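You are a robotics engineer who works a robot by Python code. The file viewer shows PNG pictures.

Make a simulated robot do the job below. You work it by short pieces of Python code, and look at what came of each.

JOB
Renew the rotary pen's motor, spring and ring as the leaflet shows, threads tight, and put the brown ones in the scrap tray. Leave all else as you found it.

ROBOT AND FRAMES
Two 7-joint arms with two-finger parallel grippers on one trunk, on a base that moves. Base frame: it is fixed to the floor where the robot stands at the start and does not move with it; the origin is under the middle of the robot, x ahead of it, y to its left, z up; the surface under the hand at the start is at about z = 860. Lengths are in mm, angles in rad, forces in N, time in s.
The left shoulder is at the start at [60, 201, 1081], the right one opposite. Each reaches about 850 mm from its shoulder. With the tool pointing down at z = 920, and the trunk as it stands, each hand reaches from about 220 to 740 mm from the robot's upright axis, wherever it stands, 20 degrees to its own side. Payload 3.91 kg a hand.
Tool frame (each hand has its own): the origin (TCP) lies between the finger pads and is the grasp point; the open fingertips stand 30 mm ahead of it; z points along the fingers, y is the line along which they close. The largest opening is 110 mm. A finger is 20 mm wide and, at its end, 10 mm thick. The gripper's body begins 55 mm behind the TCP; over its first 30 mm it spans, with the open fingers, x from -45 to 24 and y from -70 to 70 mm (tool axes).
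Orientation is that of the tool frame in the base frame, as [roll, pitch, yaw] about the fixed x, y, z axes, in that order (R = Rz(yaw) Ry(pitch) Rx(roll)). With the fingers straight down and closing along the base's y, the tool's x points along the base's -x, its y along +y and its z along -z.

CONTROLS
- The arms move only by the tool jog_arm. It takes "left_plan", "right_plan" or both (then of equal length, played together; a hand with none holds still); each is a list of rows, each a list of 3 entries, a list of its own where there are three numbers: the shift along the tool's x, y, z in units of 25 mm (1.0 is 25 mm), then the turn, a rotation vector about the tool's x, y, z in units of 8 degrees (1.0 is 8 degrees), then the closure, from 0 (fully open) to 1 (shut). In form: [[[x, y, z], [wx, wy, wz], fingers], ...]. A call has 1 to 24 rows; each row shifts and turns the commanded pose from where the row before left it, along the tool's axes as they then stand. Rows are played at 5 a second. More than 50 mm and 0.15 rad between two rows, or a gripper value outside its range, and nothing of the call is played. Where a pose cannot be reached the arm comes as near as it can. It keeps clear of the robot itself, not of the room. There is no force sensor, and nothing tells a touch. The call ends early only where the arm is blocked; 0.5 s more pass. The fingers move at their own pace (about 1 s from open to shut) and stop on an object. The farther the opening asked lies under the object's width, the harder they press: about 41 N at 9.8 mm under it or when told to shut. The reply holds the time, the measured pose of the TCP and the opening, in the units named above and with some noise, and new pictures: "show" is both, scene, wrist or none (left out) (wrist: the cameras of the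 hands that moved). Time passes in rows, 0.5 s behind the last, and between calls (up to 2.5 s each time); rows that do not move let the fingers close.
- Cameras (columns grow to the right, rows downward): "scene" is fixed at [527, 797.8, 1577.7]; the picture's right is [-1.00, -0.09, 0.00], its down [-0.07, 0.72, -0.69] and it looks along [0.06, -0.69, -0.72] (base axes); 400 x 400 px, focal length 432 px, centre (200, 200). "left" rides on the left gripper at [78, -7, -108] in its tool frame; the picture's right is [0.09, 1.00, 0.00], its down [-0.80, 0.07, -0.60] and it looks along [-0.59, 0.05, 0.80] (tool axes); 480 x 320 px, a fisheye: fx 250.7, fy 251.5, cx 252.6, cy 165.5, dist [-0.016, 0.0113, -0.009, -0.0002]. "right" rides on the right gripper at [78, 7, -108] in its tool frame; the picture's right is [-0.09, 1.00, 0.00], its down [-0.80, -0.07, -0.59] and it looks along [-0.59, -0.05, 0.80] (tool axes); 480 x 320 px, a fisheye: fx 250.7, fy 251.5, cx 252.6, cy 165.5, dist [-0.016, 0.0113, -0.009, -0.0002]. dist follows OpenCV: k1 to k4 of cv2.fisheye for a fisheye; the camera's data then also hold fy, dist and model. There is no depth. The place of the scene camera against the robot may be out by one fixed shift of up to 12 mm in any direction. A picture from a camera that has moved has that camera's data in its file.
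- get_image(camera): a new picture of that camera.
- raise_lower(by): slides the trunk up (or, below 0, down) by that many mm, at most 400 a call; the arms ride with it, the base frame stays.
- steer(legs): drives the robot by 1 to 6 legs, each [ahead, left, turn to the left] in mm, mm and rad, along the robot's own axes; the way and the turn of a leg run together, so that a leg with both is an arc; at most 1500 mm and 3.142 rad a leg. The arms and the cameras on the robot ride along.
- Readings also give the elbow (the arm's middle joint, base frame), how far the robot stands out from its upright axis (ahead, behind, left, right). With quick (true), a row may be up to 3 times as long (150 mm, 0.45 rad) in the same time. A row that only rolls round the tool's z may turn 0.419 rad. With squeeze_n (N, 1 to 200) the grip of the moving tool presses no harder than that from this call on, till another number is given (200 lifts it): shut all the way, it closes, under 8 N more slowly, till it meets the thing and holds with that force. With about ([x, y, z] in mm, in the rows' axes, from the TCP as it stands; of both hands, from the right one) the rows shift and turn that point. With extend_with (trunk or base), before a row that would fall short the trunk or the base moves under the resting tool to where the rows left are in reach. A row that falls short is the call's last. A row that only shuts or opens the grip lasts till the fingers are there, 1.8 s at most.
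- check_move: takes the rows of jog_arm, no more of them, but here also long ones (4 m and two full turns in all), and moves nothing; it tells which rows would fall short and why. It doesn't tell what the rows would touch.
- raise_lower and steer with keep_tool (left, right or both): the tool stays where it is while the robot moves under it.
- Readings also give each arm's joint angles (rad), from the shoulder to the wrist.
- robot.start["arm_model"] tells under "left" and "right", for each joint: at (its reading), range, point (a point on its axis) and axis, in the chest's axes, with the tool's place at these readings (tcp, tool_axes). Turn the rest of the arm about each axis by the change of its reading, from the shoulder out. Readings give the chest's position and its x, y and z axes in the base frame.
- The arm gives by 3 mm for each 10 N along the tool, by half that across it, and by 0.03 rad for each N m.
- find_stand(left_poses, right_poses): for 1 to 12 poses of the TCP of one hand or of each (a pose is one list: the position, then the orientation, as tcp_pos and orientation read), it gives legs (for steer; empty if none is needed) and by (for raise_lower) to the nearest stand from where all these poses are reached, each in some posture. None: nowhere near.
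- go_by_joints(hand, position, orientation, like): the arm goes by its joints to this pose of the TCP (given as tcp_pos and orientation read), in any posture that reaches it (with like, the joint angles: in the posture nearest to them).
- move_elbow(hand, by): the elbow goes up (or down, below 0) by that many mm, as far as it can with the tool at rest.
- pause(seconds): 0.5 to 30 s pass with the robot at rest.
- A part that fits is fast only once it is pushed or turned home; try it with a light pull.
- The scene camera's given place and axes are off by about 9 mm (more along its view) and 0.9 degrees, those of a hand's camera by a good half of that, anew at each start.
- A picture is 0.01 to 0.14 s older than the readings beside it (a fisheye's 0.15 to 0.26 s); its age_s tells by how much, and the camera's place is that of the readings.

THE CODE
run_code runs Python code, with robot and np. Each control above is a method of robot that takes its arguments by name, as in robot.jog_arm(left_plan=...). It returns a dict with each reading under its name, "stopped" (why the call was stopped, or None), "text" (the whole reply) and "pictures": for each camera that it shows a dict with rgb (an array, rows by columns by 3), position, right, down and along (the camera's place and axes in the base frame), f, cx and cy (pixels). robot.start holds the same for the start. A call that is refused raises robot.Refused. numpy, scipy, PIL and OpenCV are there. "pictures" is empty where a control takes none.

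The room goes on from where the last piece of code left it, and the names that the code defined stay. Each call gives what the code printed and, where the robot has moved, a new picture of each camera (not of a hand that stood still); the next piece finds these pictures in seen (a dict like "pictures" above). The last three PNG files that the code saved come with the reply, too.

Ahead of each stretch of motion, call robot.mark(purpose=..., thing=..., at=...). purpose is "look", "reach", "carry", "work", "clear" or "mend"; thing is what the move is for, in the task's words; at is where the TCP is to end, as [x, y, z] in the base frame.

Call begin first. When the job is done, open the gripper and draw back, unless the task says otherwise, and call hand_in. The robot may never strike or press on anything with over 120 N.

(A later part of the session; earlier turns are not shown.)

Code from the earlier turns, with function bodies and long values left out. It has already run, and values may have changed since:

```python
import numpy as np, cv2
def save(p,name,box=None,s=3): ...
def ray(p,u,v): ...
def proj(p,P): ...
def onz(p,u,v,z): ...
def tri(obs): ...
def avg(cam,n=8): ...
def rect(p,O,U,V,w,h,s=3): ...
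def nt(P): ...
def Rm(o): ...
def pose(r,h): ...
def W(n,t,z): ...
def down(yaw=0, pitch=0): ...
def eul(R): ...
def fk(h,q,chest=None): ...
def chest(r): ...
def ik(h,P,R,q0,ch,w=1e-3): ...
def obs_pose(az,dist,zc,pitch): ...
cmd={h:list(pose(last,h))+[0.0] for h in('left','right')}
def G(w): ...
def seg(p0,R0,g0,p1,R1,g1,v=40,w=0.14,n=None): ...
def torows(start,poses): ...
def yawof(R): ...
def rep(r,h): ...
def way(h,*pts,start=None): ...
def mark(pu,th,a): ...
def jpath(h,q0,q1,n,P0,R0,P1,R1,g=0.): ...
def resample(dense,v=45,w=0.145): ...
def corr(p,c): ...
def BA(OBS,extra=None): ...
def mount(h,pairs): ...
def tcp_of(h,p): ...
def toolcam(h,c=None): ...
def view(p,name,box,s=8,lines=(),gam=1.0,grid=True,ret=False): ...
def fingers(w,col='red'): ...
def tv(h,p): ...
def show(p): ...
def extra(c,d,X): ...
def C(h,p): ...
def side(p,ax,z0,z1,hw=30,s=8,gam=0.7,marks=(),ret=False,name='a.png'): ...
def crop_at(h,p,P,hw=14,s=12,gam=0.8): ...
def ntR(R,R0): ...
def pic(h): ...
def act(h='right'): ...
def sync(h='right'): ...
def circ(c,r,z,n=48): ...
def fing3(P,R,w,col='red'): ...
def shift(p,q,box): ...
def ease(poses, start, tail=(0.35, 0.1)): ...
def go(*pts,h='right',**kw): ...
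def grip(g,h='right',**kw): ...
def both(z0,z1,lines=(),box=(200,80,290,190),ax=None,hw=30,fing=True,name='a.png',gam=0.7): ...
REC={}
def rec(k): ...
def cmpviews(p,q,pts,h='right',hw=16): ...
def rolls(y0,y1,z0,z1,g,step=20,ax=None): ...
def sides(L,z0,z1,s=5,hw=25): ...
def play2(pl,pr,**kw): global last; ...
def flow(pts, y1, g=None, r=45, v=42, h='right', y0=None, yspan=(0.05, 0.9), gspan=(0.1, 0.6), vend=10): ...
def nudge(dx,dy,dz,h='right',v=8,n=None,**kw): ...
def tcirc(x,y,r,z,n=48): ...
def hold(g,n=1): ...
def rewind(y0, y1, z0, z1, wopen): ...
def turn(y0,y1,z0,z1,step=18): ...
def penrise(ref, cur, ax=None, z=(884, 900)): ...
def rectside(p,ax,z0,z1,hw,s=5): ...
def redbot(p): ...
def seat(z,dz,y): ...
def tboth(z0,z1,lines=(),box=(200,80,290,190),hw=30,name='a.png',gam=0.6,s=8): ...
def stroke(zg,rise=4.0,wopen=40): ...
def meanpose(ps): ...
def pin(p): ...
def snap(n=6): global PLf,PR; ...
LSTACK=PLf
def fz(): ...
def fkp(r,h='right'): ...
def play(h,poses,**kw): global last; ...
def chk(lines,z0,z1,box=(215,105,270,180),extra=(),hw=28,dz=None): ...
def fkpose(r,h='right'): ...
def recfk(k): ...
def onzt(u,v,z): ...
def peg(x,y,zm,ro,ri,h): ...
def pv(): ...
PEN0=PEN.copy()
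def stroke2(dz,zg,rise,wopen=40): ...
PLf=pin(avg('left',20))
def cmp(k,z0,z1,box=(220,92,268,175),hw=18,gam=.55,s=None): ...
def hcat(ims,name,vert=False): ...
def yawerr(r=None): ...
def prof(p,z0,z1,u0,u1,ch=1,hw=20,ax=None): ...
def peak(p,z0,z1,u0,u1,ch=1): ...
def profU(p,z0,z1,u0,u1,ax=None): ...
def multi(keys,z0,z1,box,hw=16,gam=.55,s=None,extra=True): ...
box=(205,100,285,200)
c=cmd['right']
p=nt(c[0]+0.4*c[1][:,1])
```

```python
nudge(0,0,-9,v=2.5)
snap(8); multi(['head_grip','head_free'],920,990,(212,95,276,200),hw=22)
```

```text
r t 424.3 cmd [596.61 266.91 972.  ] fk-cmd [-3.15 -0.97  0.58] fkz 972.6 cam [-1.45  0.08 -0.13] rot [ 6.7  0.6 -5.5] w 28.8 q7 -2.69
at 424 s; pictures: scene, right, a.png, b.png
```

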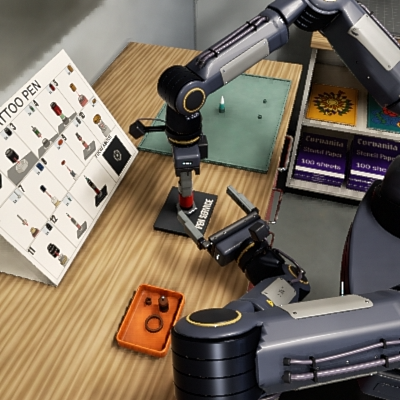

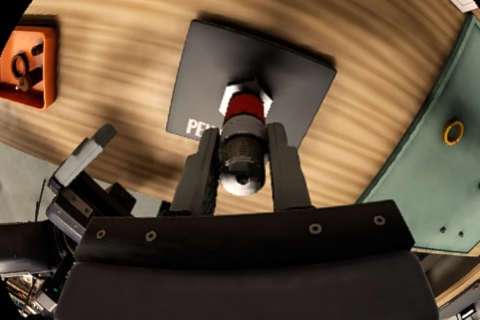

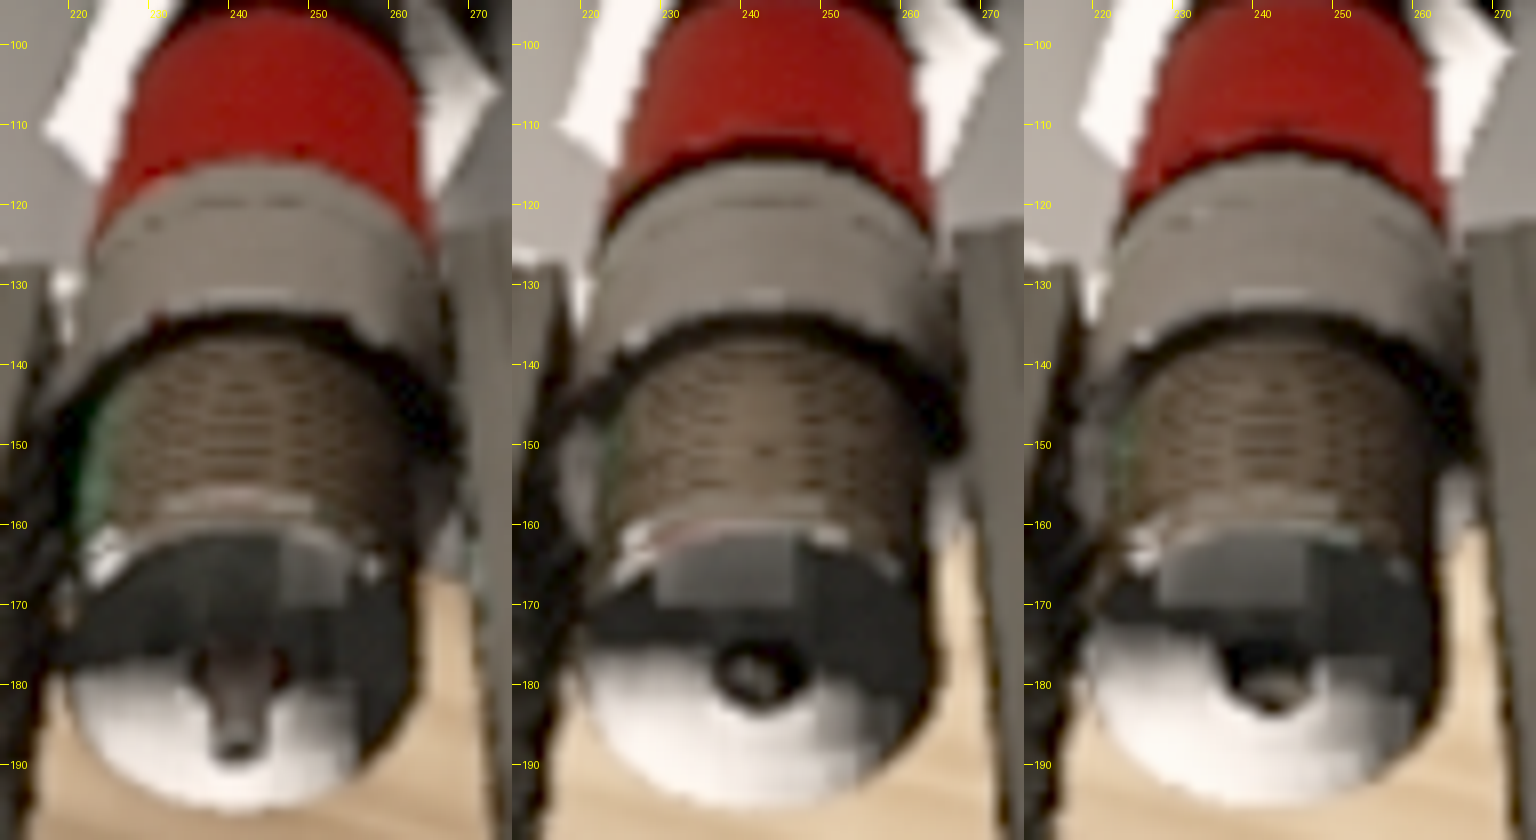

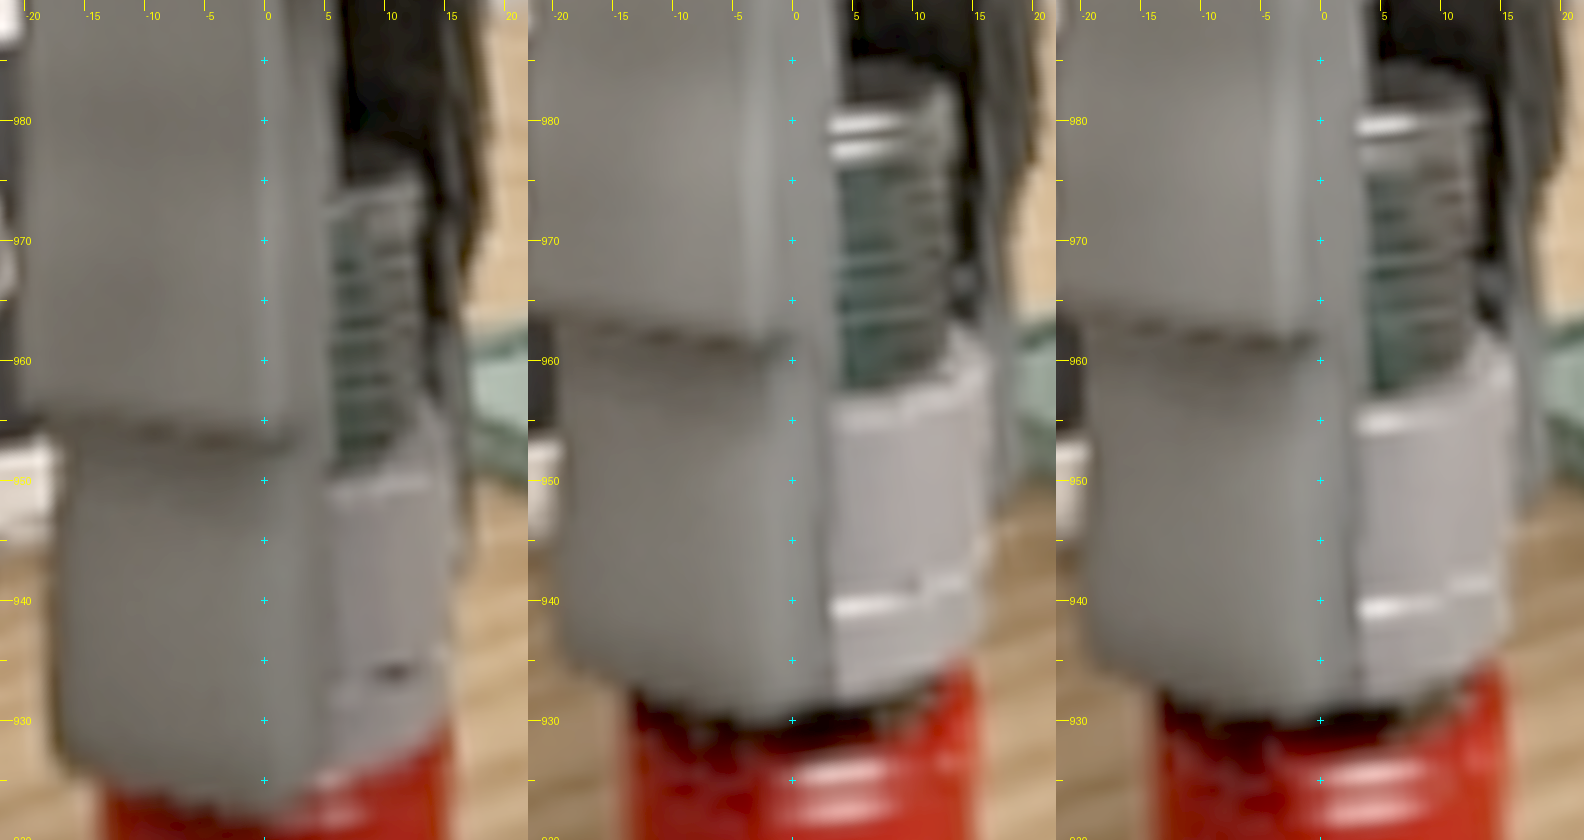

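```python
def headz(p): return peak(p,932,943,6,10), peak(p,970.5,983,5.5,8)
nudge(0,0,-5.3,v=2.5)
snap(8); H0=PLf; print(headz(PLf))
PEN=np.array([596.6,267.1])
mark('work','silver head',(*PEN,965.8))
play('right',turn(205,-150,966.7,965.8,step=18))
snap(8); H1=PLf; print(headz(PLf))
hcat([side(C('left',x),PEN0,920,990,20,12,.6,ret=True) for x in (REC['head_grip']['L'],REC['ring_out']['L'],H0,H1)],'a.png')
```

```text
r t 425.3 cmd [596.59 266.9  966.7 ] fk-cmd [-2.21 -0.74  3.52] fkz 970.2 cam [-0.72  0.07  2.  ] rot [ 4.3 -0.4 -6.5] w 28.8 q7 -2.688 
(936.49, 975.07)
r t 429.9 cmd [596.58 267.09 965.8 ] fk-cmd [-2.17 -0.75  3.37] fkz 969.2 cam [-0.94 -1.46  2.92] rot [ 0.1 -4.  -0.7] w 28.8 q7 2.8 
(935.56, 973.06)
at 430 s; pictures: scene, right, a.png
```

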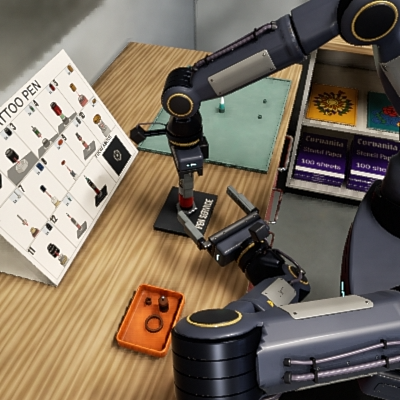

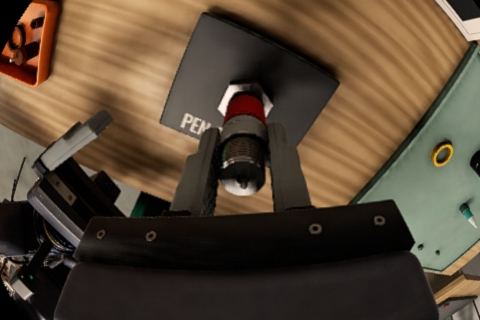

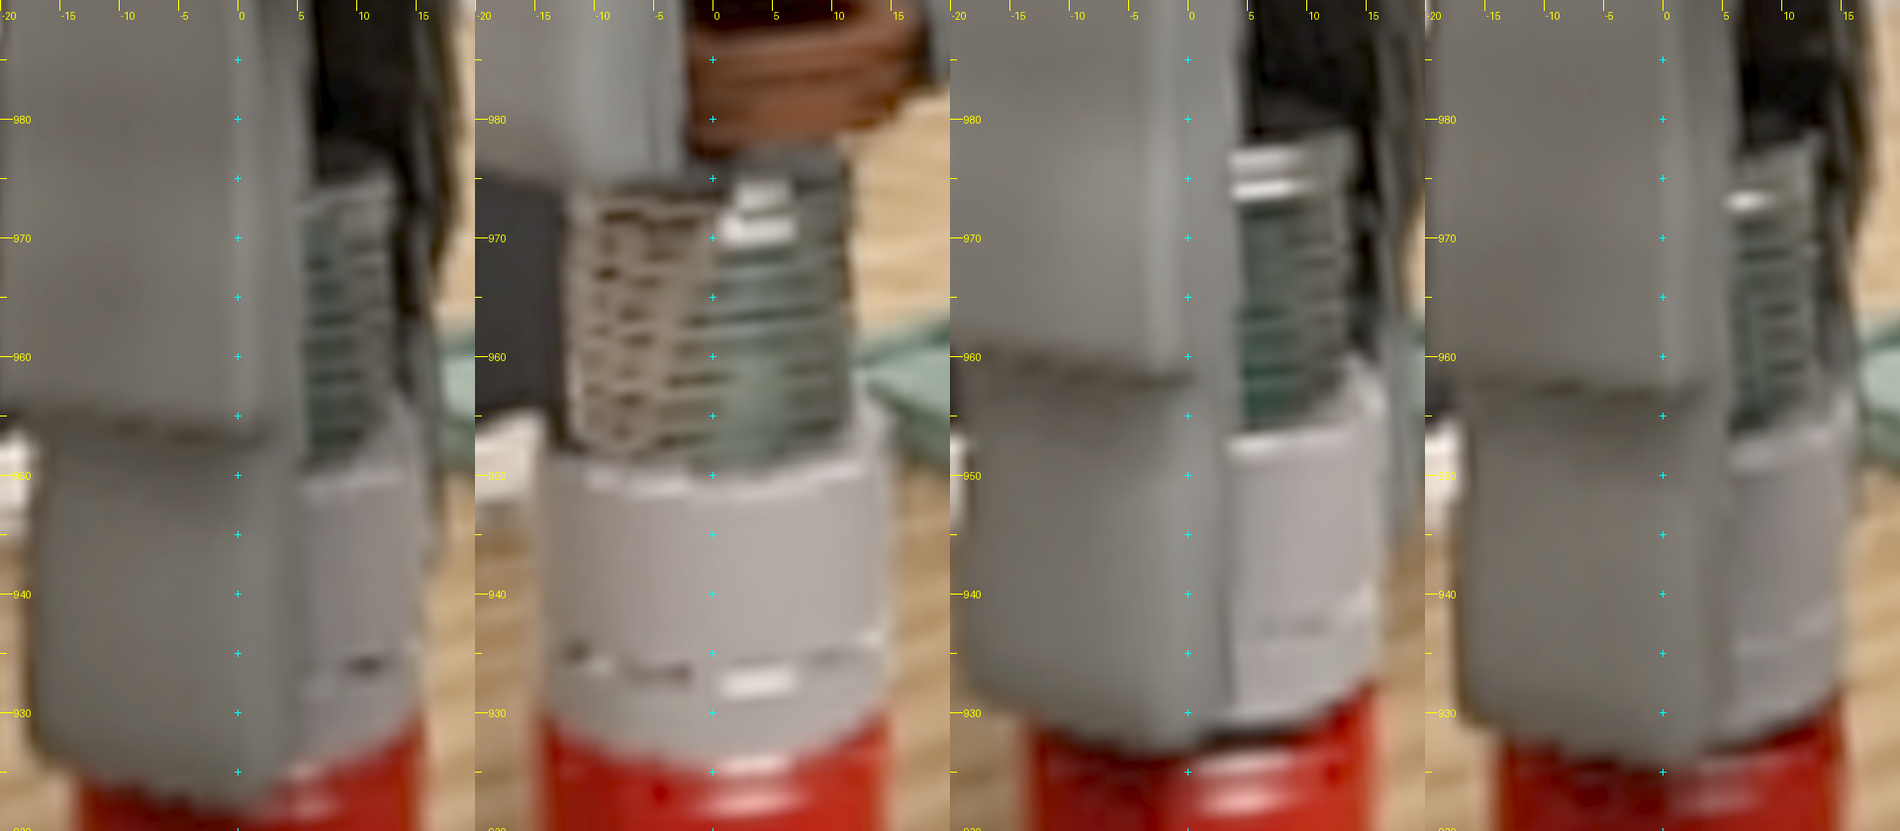

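```python
PEN=np.array([596.6,267.3])
mark('work','silver head',(*PEN,964))
play('right',rewind(-150,205,965.8,966,40)+turn(205,-150,966,964.6,step=20))
snap(8); H2=PLf
play('right',rewind(-150,205,964.6,965.5,40)+turn(205,-150,965.5,964.1,step=20))
snap(8); H3=PLf
play('right',rewind(-150,205,964.1,965,40))
snap(8); H4=PLf
hcat([side(C('left',x),PEN0,920,990,18,11,.6,ret=True) for x in (REC['ring_out']['L'],H1,H2,H3,H4)],'a.png')
for x in (REC['ring_out']['L'],H0,H1,H2,H3,H4): print(peak(x,969,975.3,5.5,7.5),peak(x,947,955,7,11),peak(x,920,923.8,4.5,7))
```

```text
r t 436.4 cmd [596.58 267.29 965.53] fk-cmd [-2.76  0.34  2.24] fkz 967.8 cam [-1.18 -0.93 -0.52] rot [  2.7 -11.5  -7.5] w 29.3 q7 -0.766 
r t 439.4 cmd [596.58 267.29 964.6 ] fk-cmd [-2.08 -0.6   1.67] fkz 966.3 cam [-1.12 -0.62  1.61] rot [-0.6 -1.3 -9.4] w 29.3 q7 2.817 
r t 445.9 cmd [596.58 267.29 965.03] fk-cmd [-2.28 -0.04  1.77] fkz 966.8 cam [ 0.08 -0.08  0.73] rot [ 2.  -1.4 -3.7] w 29.3 q7 -0.782 
r t 449.0 cmd [596.58 267.29 964.1 ] fk-cmd [-2.26 -0.7   2.16] fkz 966.3 cam [-1.11 -0.76  0.57] rot [ 0.1 -3.4 -5.1] w 29.3 q7 2.822 
r t 453.9 cmd [596.58 267.29 965.  ] fk-cmd [-2.24 -0.71  2.1 ] fkz 967.1 cam [-0.41 -0.77  0.57] rot [ 4.9 -3.1 -0.2] w 29.3 q7 -2.684 
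970.71 949.13 922.75
974.09 950.76 922.7
973.04 951.07 922.71
973.8 949.83 922.75
972.96 949.68 922.75
972.81 949.37 922.68
at 454 s; pictures: scene, right, a.png
```

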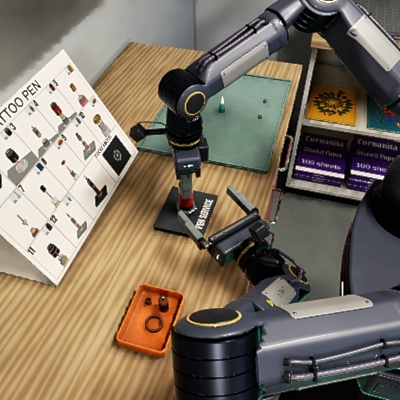

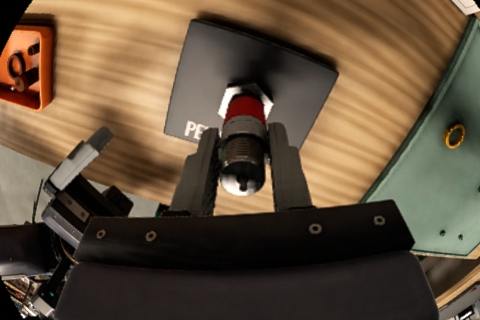

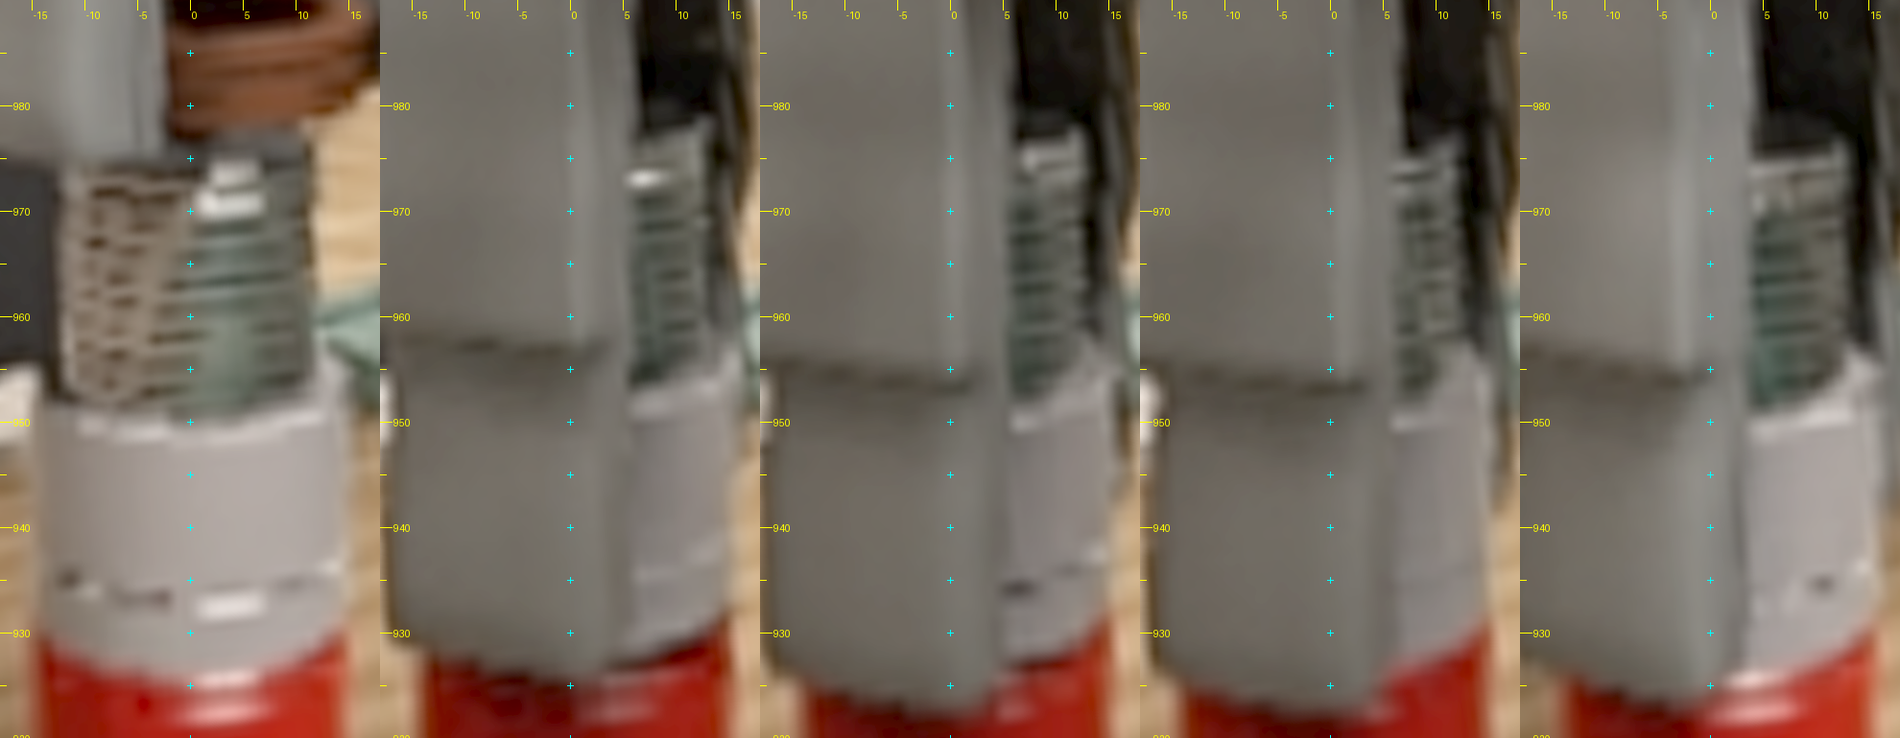

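```python
mark('work','silver head',(*PEN,964))
play('right',turn(205,-110,965,964,step=17))
snap(8); H5=PLf; rec('head2_tight')
for k in ['ring_grip','ring_out']: print(k,nt(REC[k]['cmd'][0]),nt(recfk(k)[0]))
hcat([side(C('left',x),PEN0,920,990,18,11,.6,ret=True) for x in (REC['ring_out']['L'],H4,H5)],'a.png')
```

```text
r t 458.8 cmd [596.58 267.29 964.  ] fk-cmd [-1.88 -1.75  0.99] fkz 965.0 cam [ 0.04 -0.28  0.08] rot [ 2.7 -1.5  8.8] w 29.3 q7 2.215 
ring_grip [596.64 267.07 983.2 ] [594.52 266.05 984.47]
ring_out [ 596.64  267.07 1010.2 ] [ 594.75  265.82 1011.9 ]
at 459 s; pictures: scene, right, a.png
```

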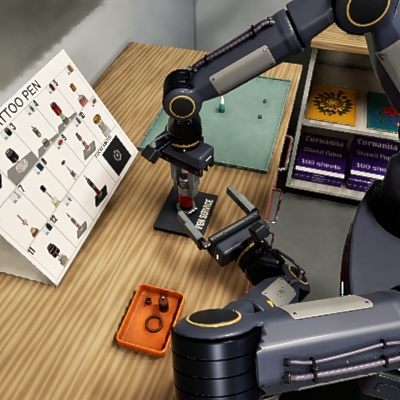

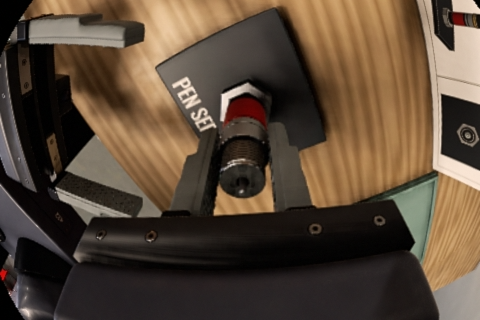

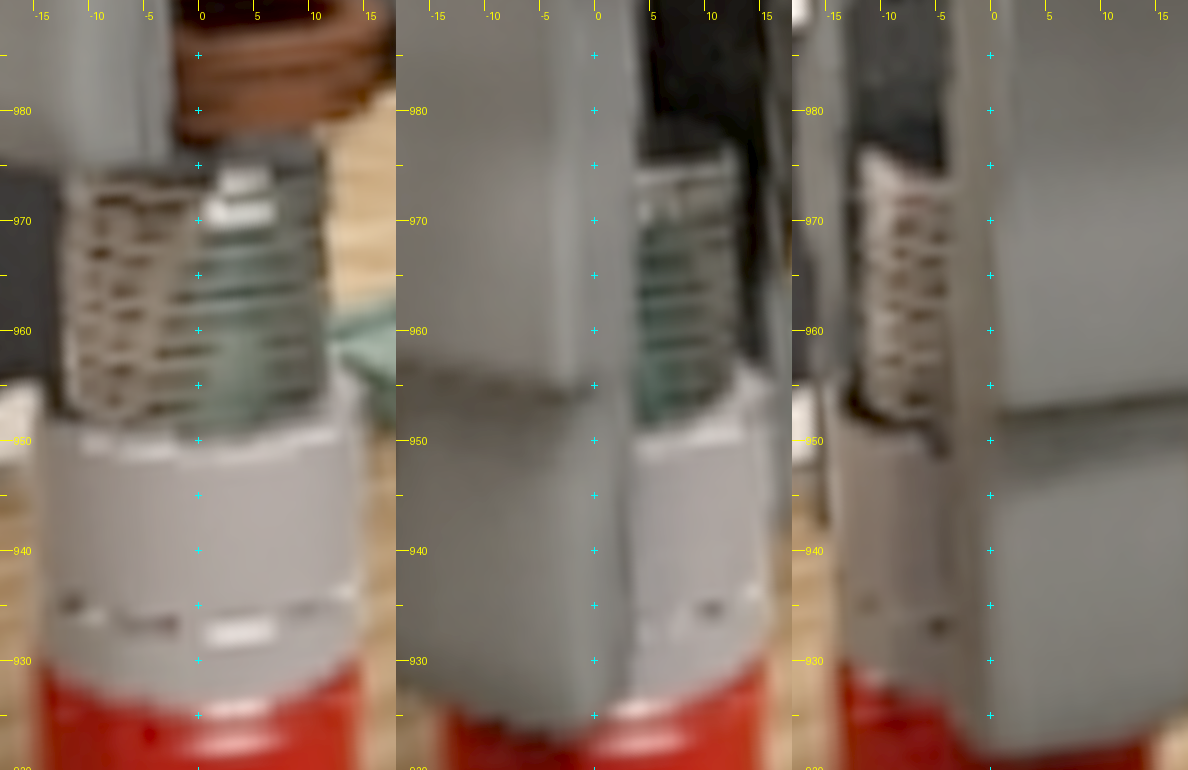

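```python
mark('clear','silver head',(*PEN,1030))
play('right',hold(G(48)))
mark('reach','yellow ring',(658,26.5,897))
play('right',flow([(*PEN,1054),(658,26.5,1000),(658,26.5,901)],10,r=28,yspan=(0.15,0.8),vend=6))
snap(8)
box=(200,105,290,180)
hcat([view(REC[k]['R'],'',box,7,gam=.6,ret=True) for k in ('ring_grip','ring_out')]+[view(PR,'',box,7,gam=.6,ret=True)],'a.png')
hcat([side(C('left',x),PEN0,915,995,20,11,.7,ret=True) for x in (REC['ring_out']['L'],PLf)],'b.png'); LHEAD=PLf
for x in (REC['ring_out']['L'],PLf): print(peak(x,969,972.3,2.5,5.5),peak(x,930.5,935,2,6),peak(x,920,923.8,2,6))
```

```text
r t 460.4 cmd [596.58 267.29 964.  ] fk-cmd [-2.96 -1.39  0.58] fkz 964.6 cam [-0.54 -0.35  0.05] rot [ 2.8 -0.8 -6.7] w 48.6 q7 2.229 
r t 466.2 cmd [657.98  26.5  901.18] fk-cmd [-3.38 -0.19  0.64] fkz 901.8 cam [-0.62 -2.26 -0.69] rot [ 2.8 -1.2 -4.4] w 48.6 q7 -0.14 
r t 466.4 cmd [657.98  26.5  901.  ] fk-cmd [-3.38 -0.19  0.82] fkz 901.8 cam [-0.69 -2.28 -0.39] rot [ 2.8 -1.2 -4.4] w 48.6 q7 -0.14 
970.5 932.44 922.62
970.81 932.76 922.89
at 466 s; pictures: scene, right, a.png, b.png
```

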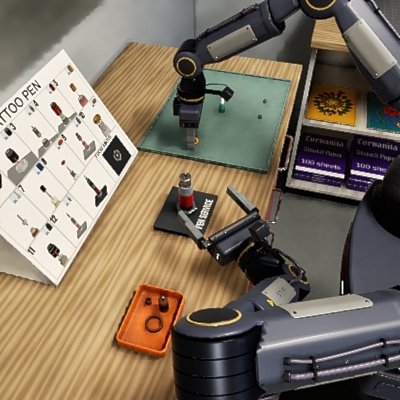

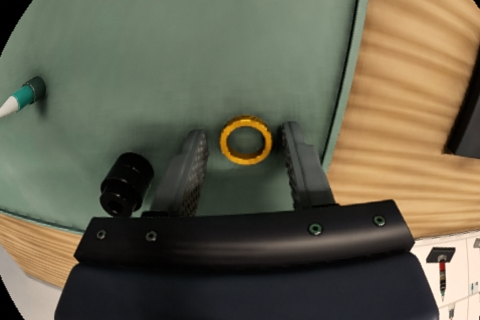

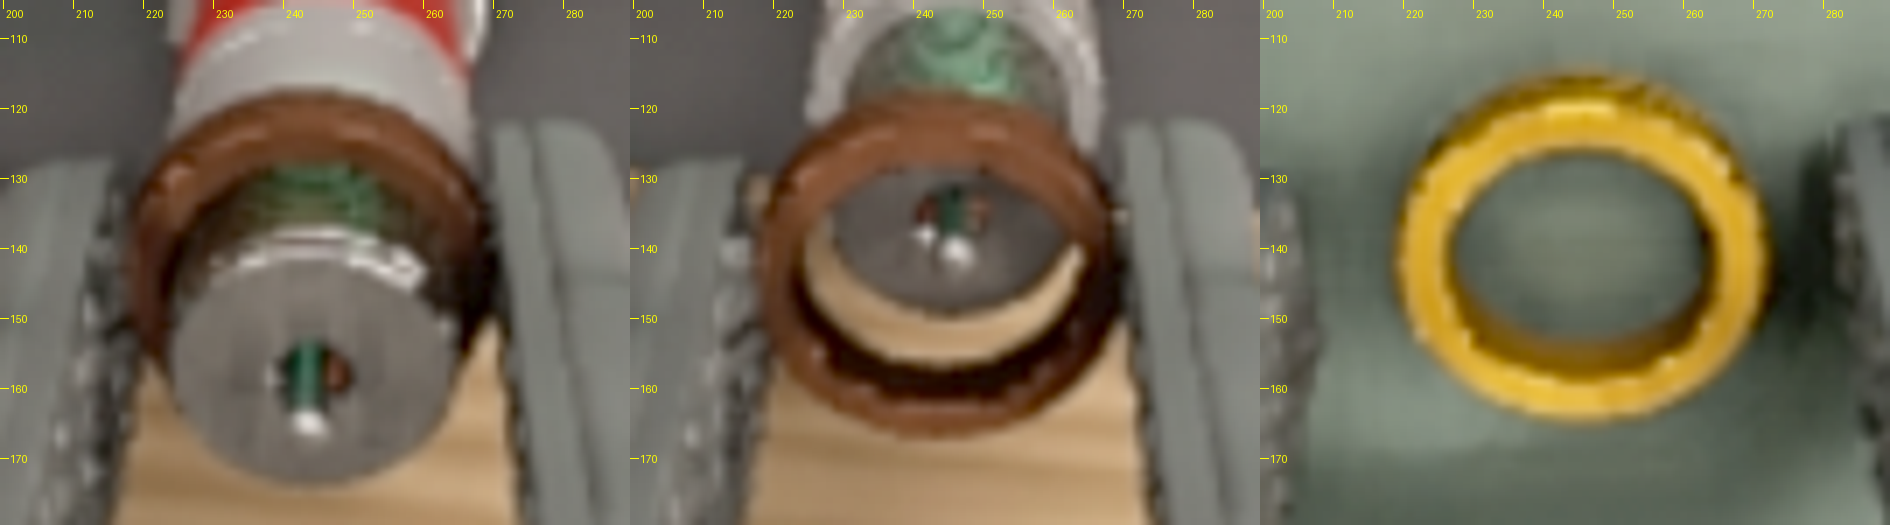

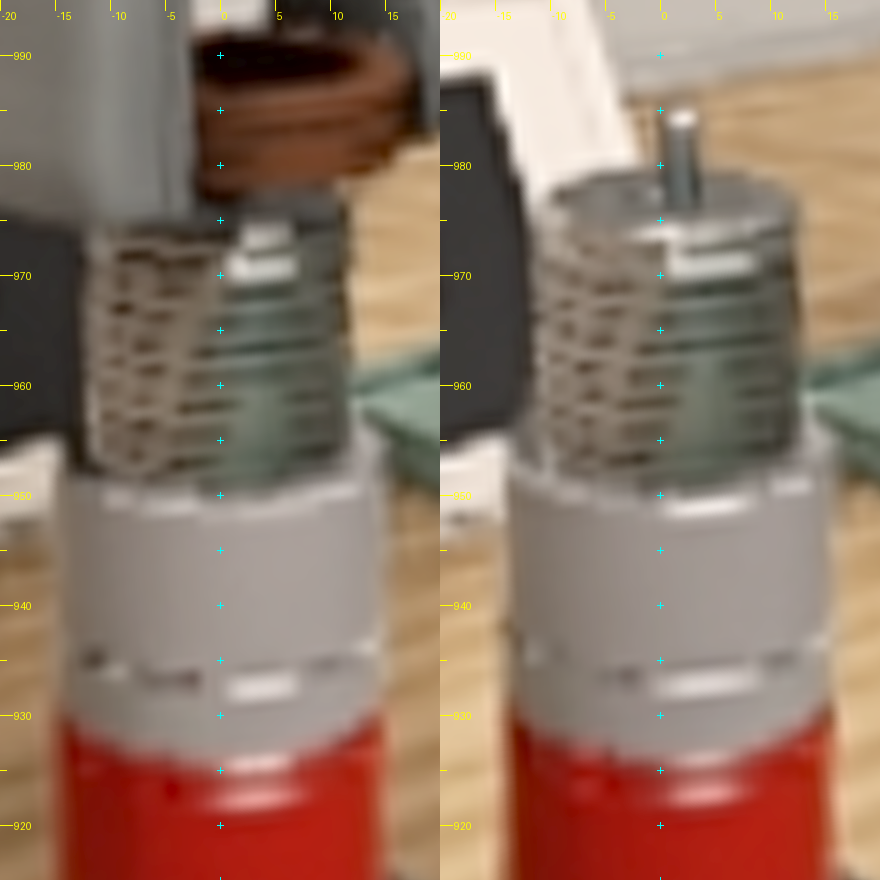

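```python
nudge(0.2,1.1,-2.6,n=2)
grip(1.0,squeeze_n=15)
c=nt(cmd['right'][0])
mark('carry','yellow ring',(596.5,267.2,984))
play('right',flow([(c[0],c[1],1015),(596.4,267.2,1056),(596.4,267.2,1011.5)],10,r=30,vend=6))
snap(8); rec('ring2_above'); multi(['ring_grip','ring_out'],945,1000,(205,100,282,180),hw=22)
```

```text
r t 467.1 cmd [657.57  27.55 898.4 ] fk-cmd [-3.85 -1.34  1.27] fkz 899.7 cam [-0.33 -1.16 -0.03] rot [ 1.4  0.  -5.2] w 48.3 q7 -0.138 
r t 469.0 cmd [657.57  27.55 898.4 ] fk-cmd [-3.04 -0.69  1.21] fkz 899.6 cam [-0.86 -1.45 -0.51] rot [ 1.8 -4.4 -6. ] w 31.9 q7 -0.136 
r t 472.6 cmd [ 596.38  267.19 1011.5 ] fk-cmd [-2.84 -0.5   0.  ] fkz 1011.5 cam [ 0.1  -0.65 -1.  ] rot [ 1.   1.1 -5.4] w 31.5 q7 0.386
at 473 s; pictures: scene, right, a.png, b.png
```

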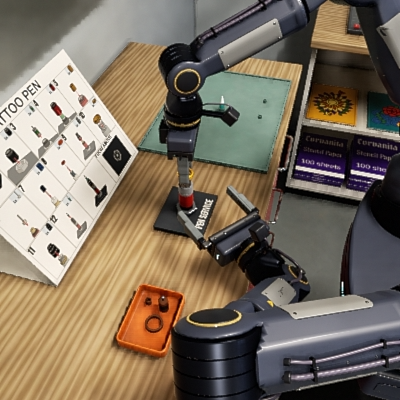

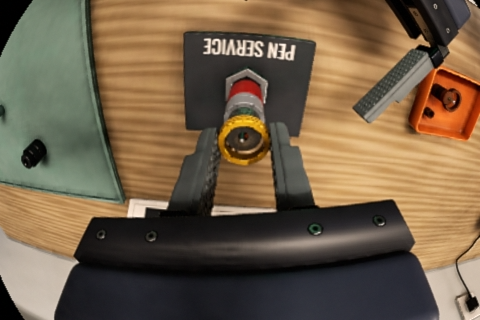

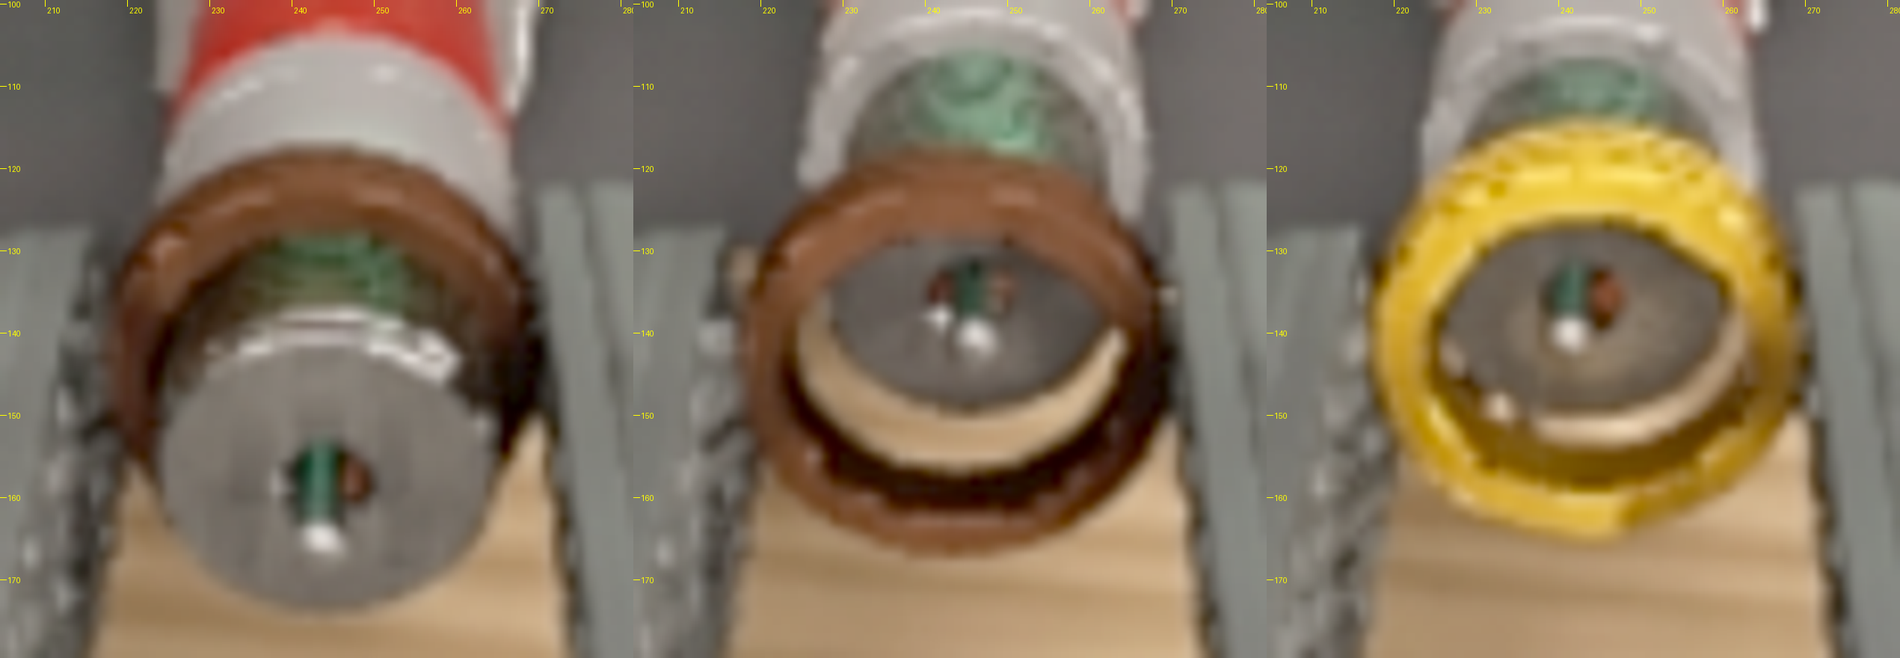

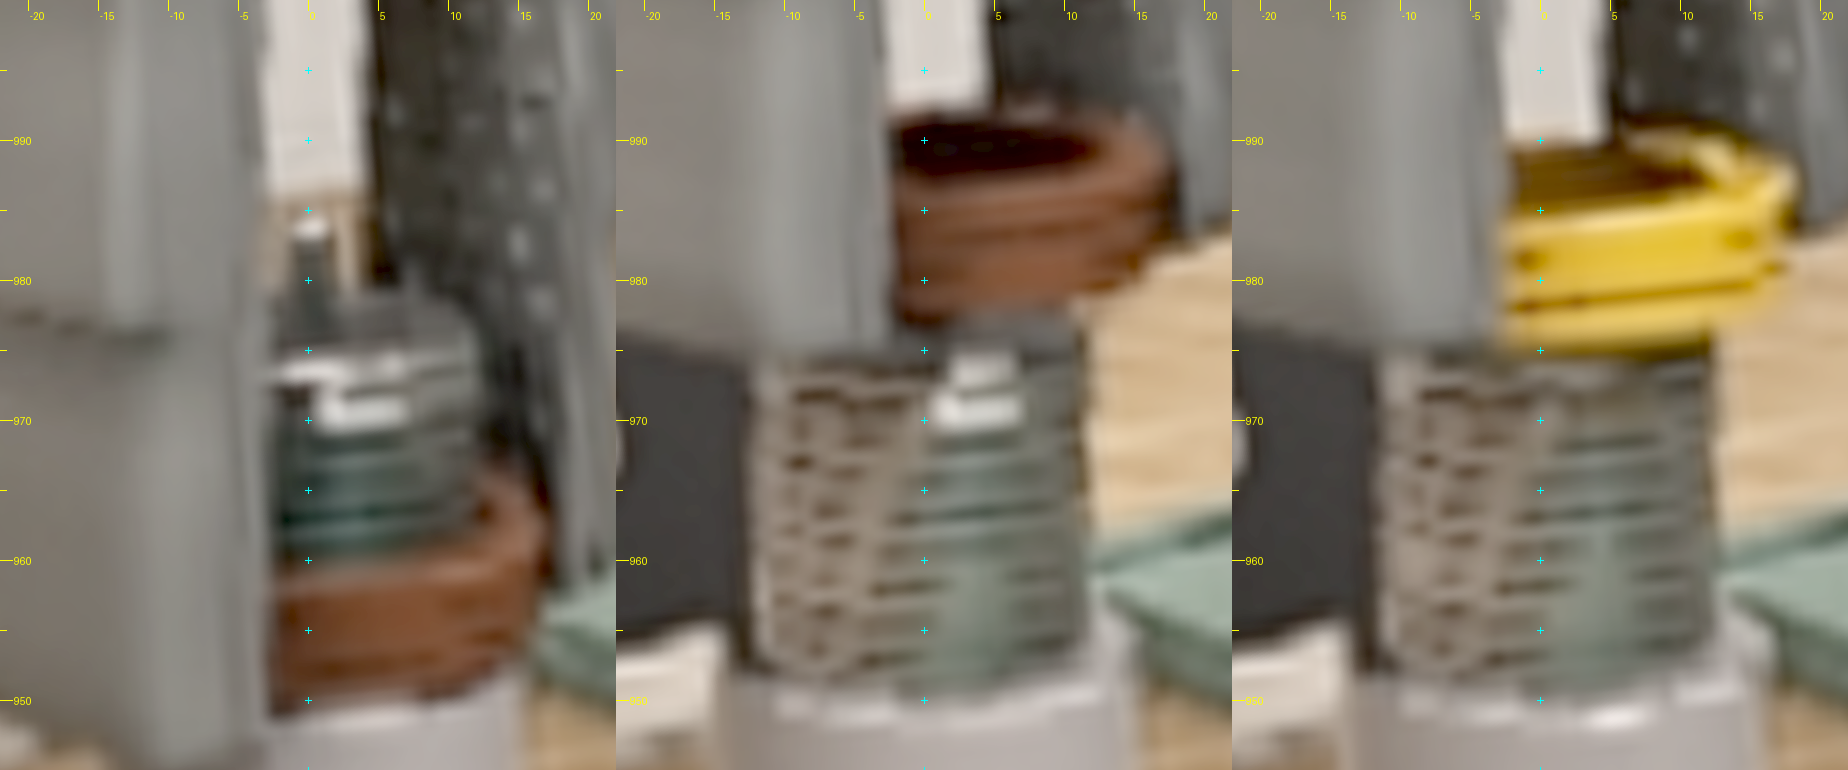

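```python
nudge(-0.4,-0.3,-7.5,v=2.5)
snap(8); multi(['ring_grip'],945,1000,(205,100,282,180),hw=22)
```

```text
r t 474.3 cmd [ 596.81  266.96 1004.  ] fk-cmd [-2.86 -0.72  0.31] fkz 1004.3 cam [-1.33  0.54 -1.89] rot [ 1.1 -1.  -5.7] w 31.5 q7 0.387
at 474 s; pictures: scene, right, a.png, b.png
```

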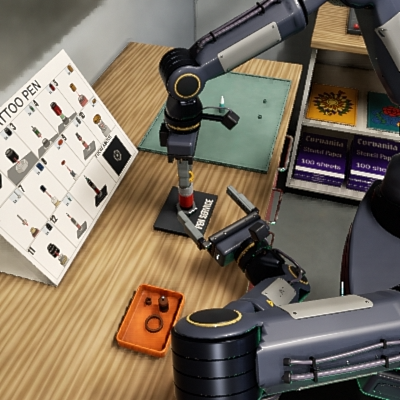

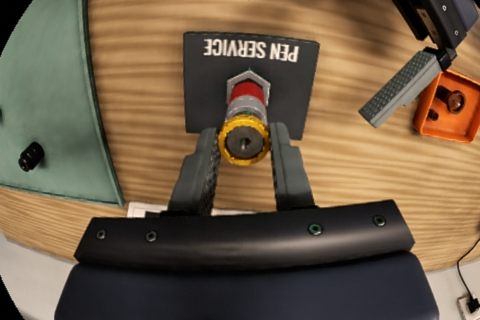

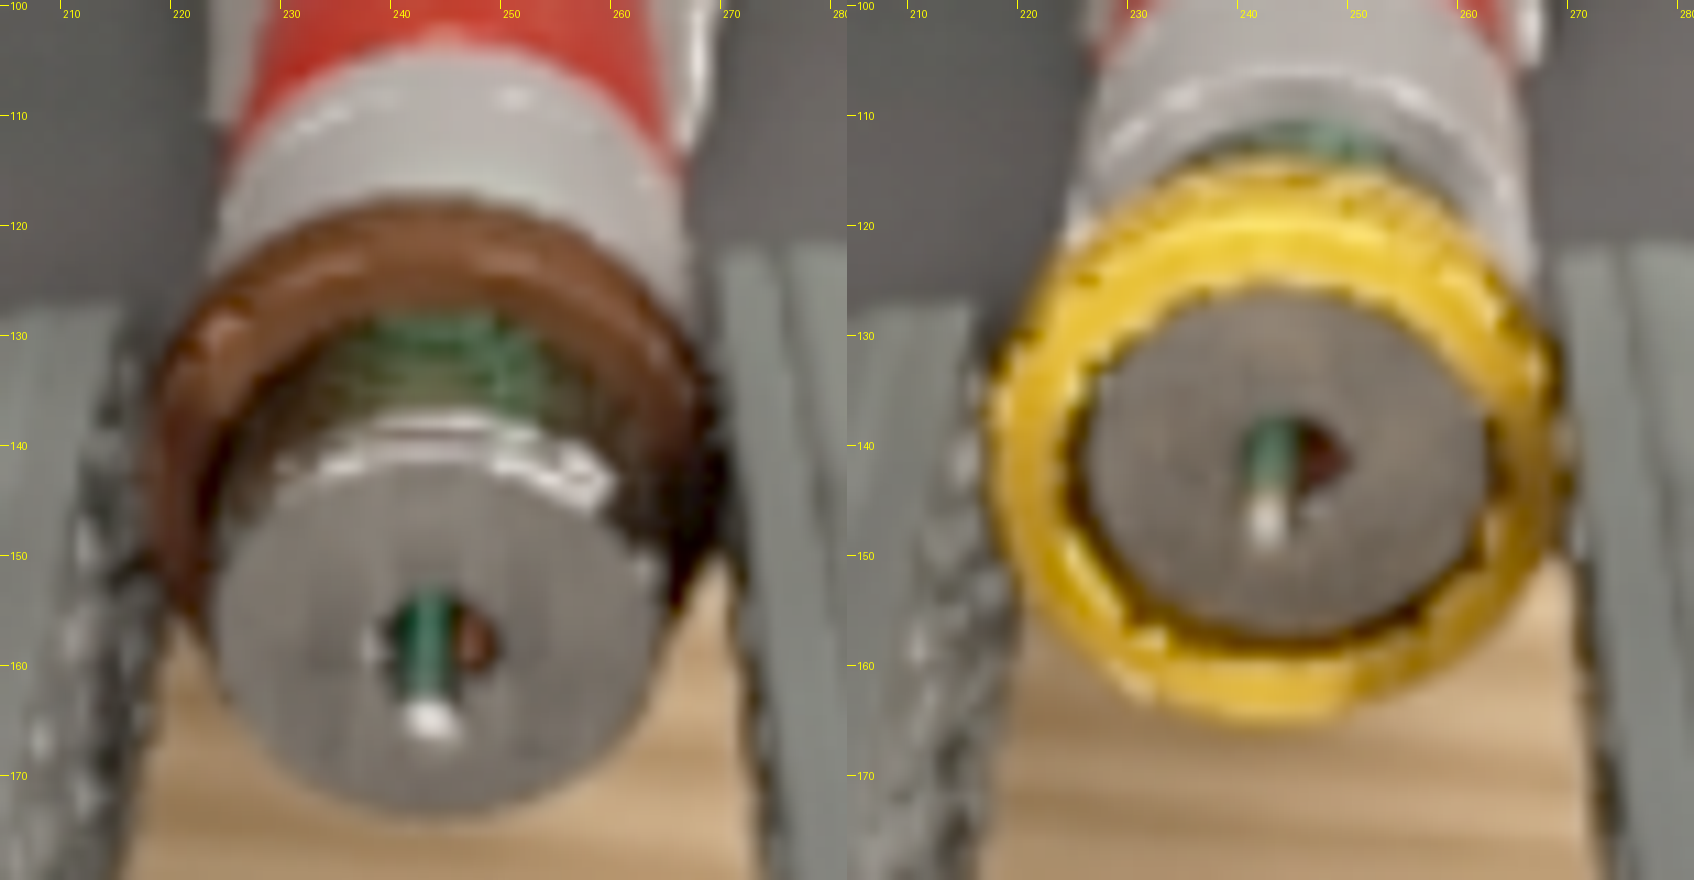

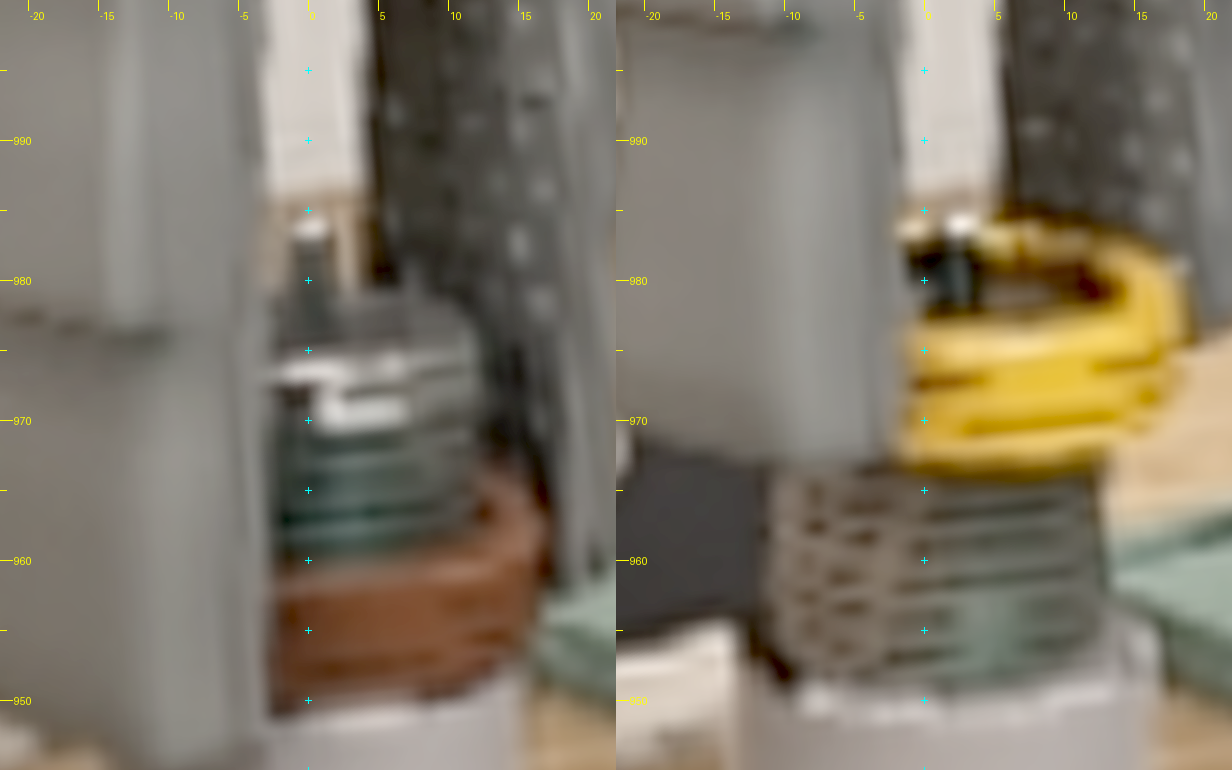

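```python
mark('work','yellow ring',(596.7,267.7,985.3))
c=cmd['right']; p=nt(c[0]+0.8*c[1][:,1])
go(dict(p=(p[0],p[1],998),v=4),dict(p=(p[0],p[1],989),v=5),dict(p=(p[0],p[1],985.3),v=2.5))
snap(8); rec('ring2_seat'); multi(['ring_grip'],935,990,(205,100,282,180),hw=22)
for k in ['grip_grip','grip_free','grip_out','grip_park','grip_rel']: print(k,nt(REC[k]['cmd'][0]),nt(recfk(k)[0]))
```

```text
r t 476.0 cmd [596.65 267.74 985.3 ] fk-cmd [-2.56 -1.17  2.42] fkz 987.7 cam [-0.79 -0.77  1.29] rot [ 0.4 -0.  -7.2] w 31.5 q7 0.393 
grip_grip [596.57 267.57 998.  ] [ 595.    266.75 1001.39]
grip_free [ 596.55  267.56 1006.  ] [ 593.63  266.67 1008.41]
grip_out [ 596.55  267.56 1040.  ] [ 593.71  267.02 1041.8 ]
grip_park [689.98 -55.   900.3 ] [688.29 -57.26 905.86]
grip_rel [689.98 -55.   901.3 ] [687.49 -56.02 903.74]
at 476 s; pictures: scene, right, a.png, b.png
```

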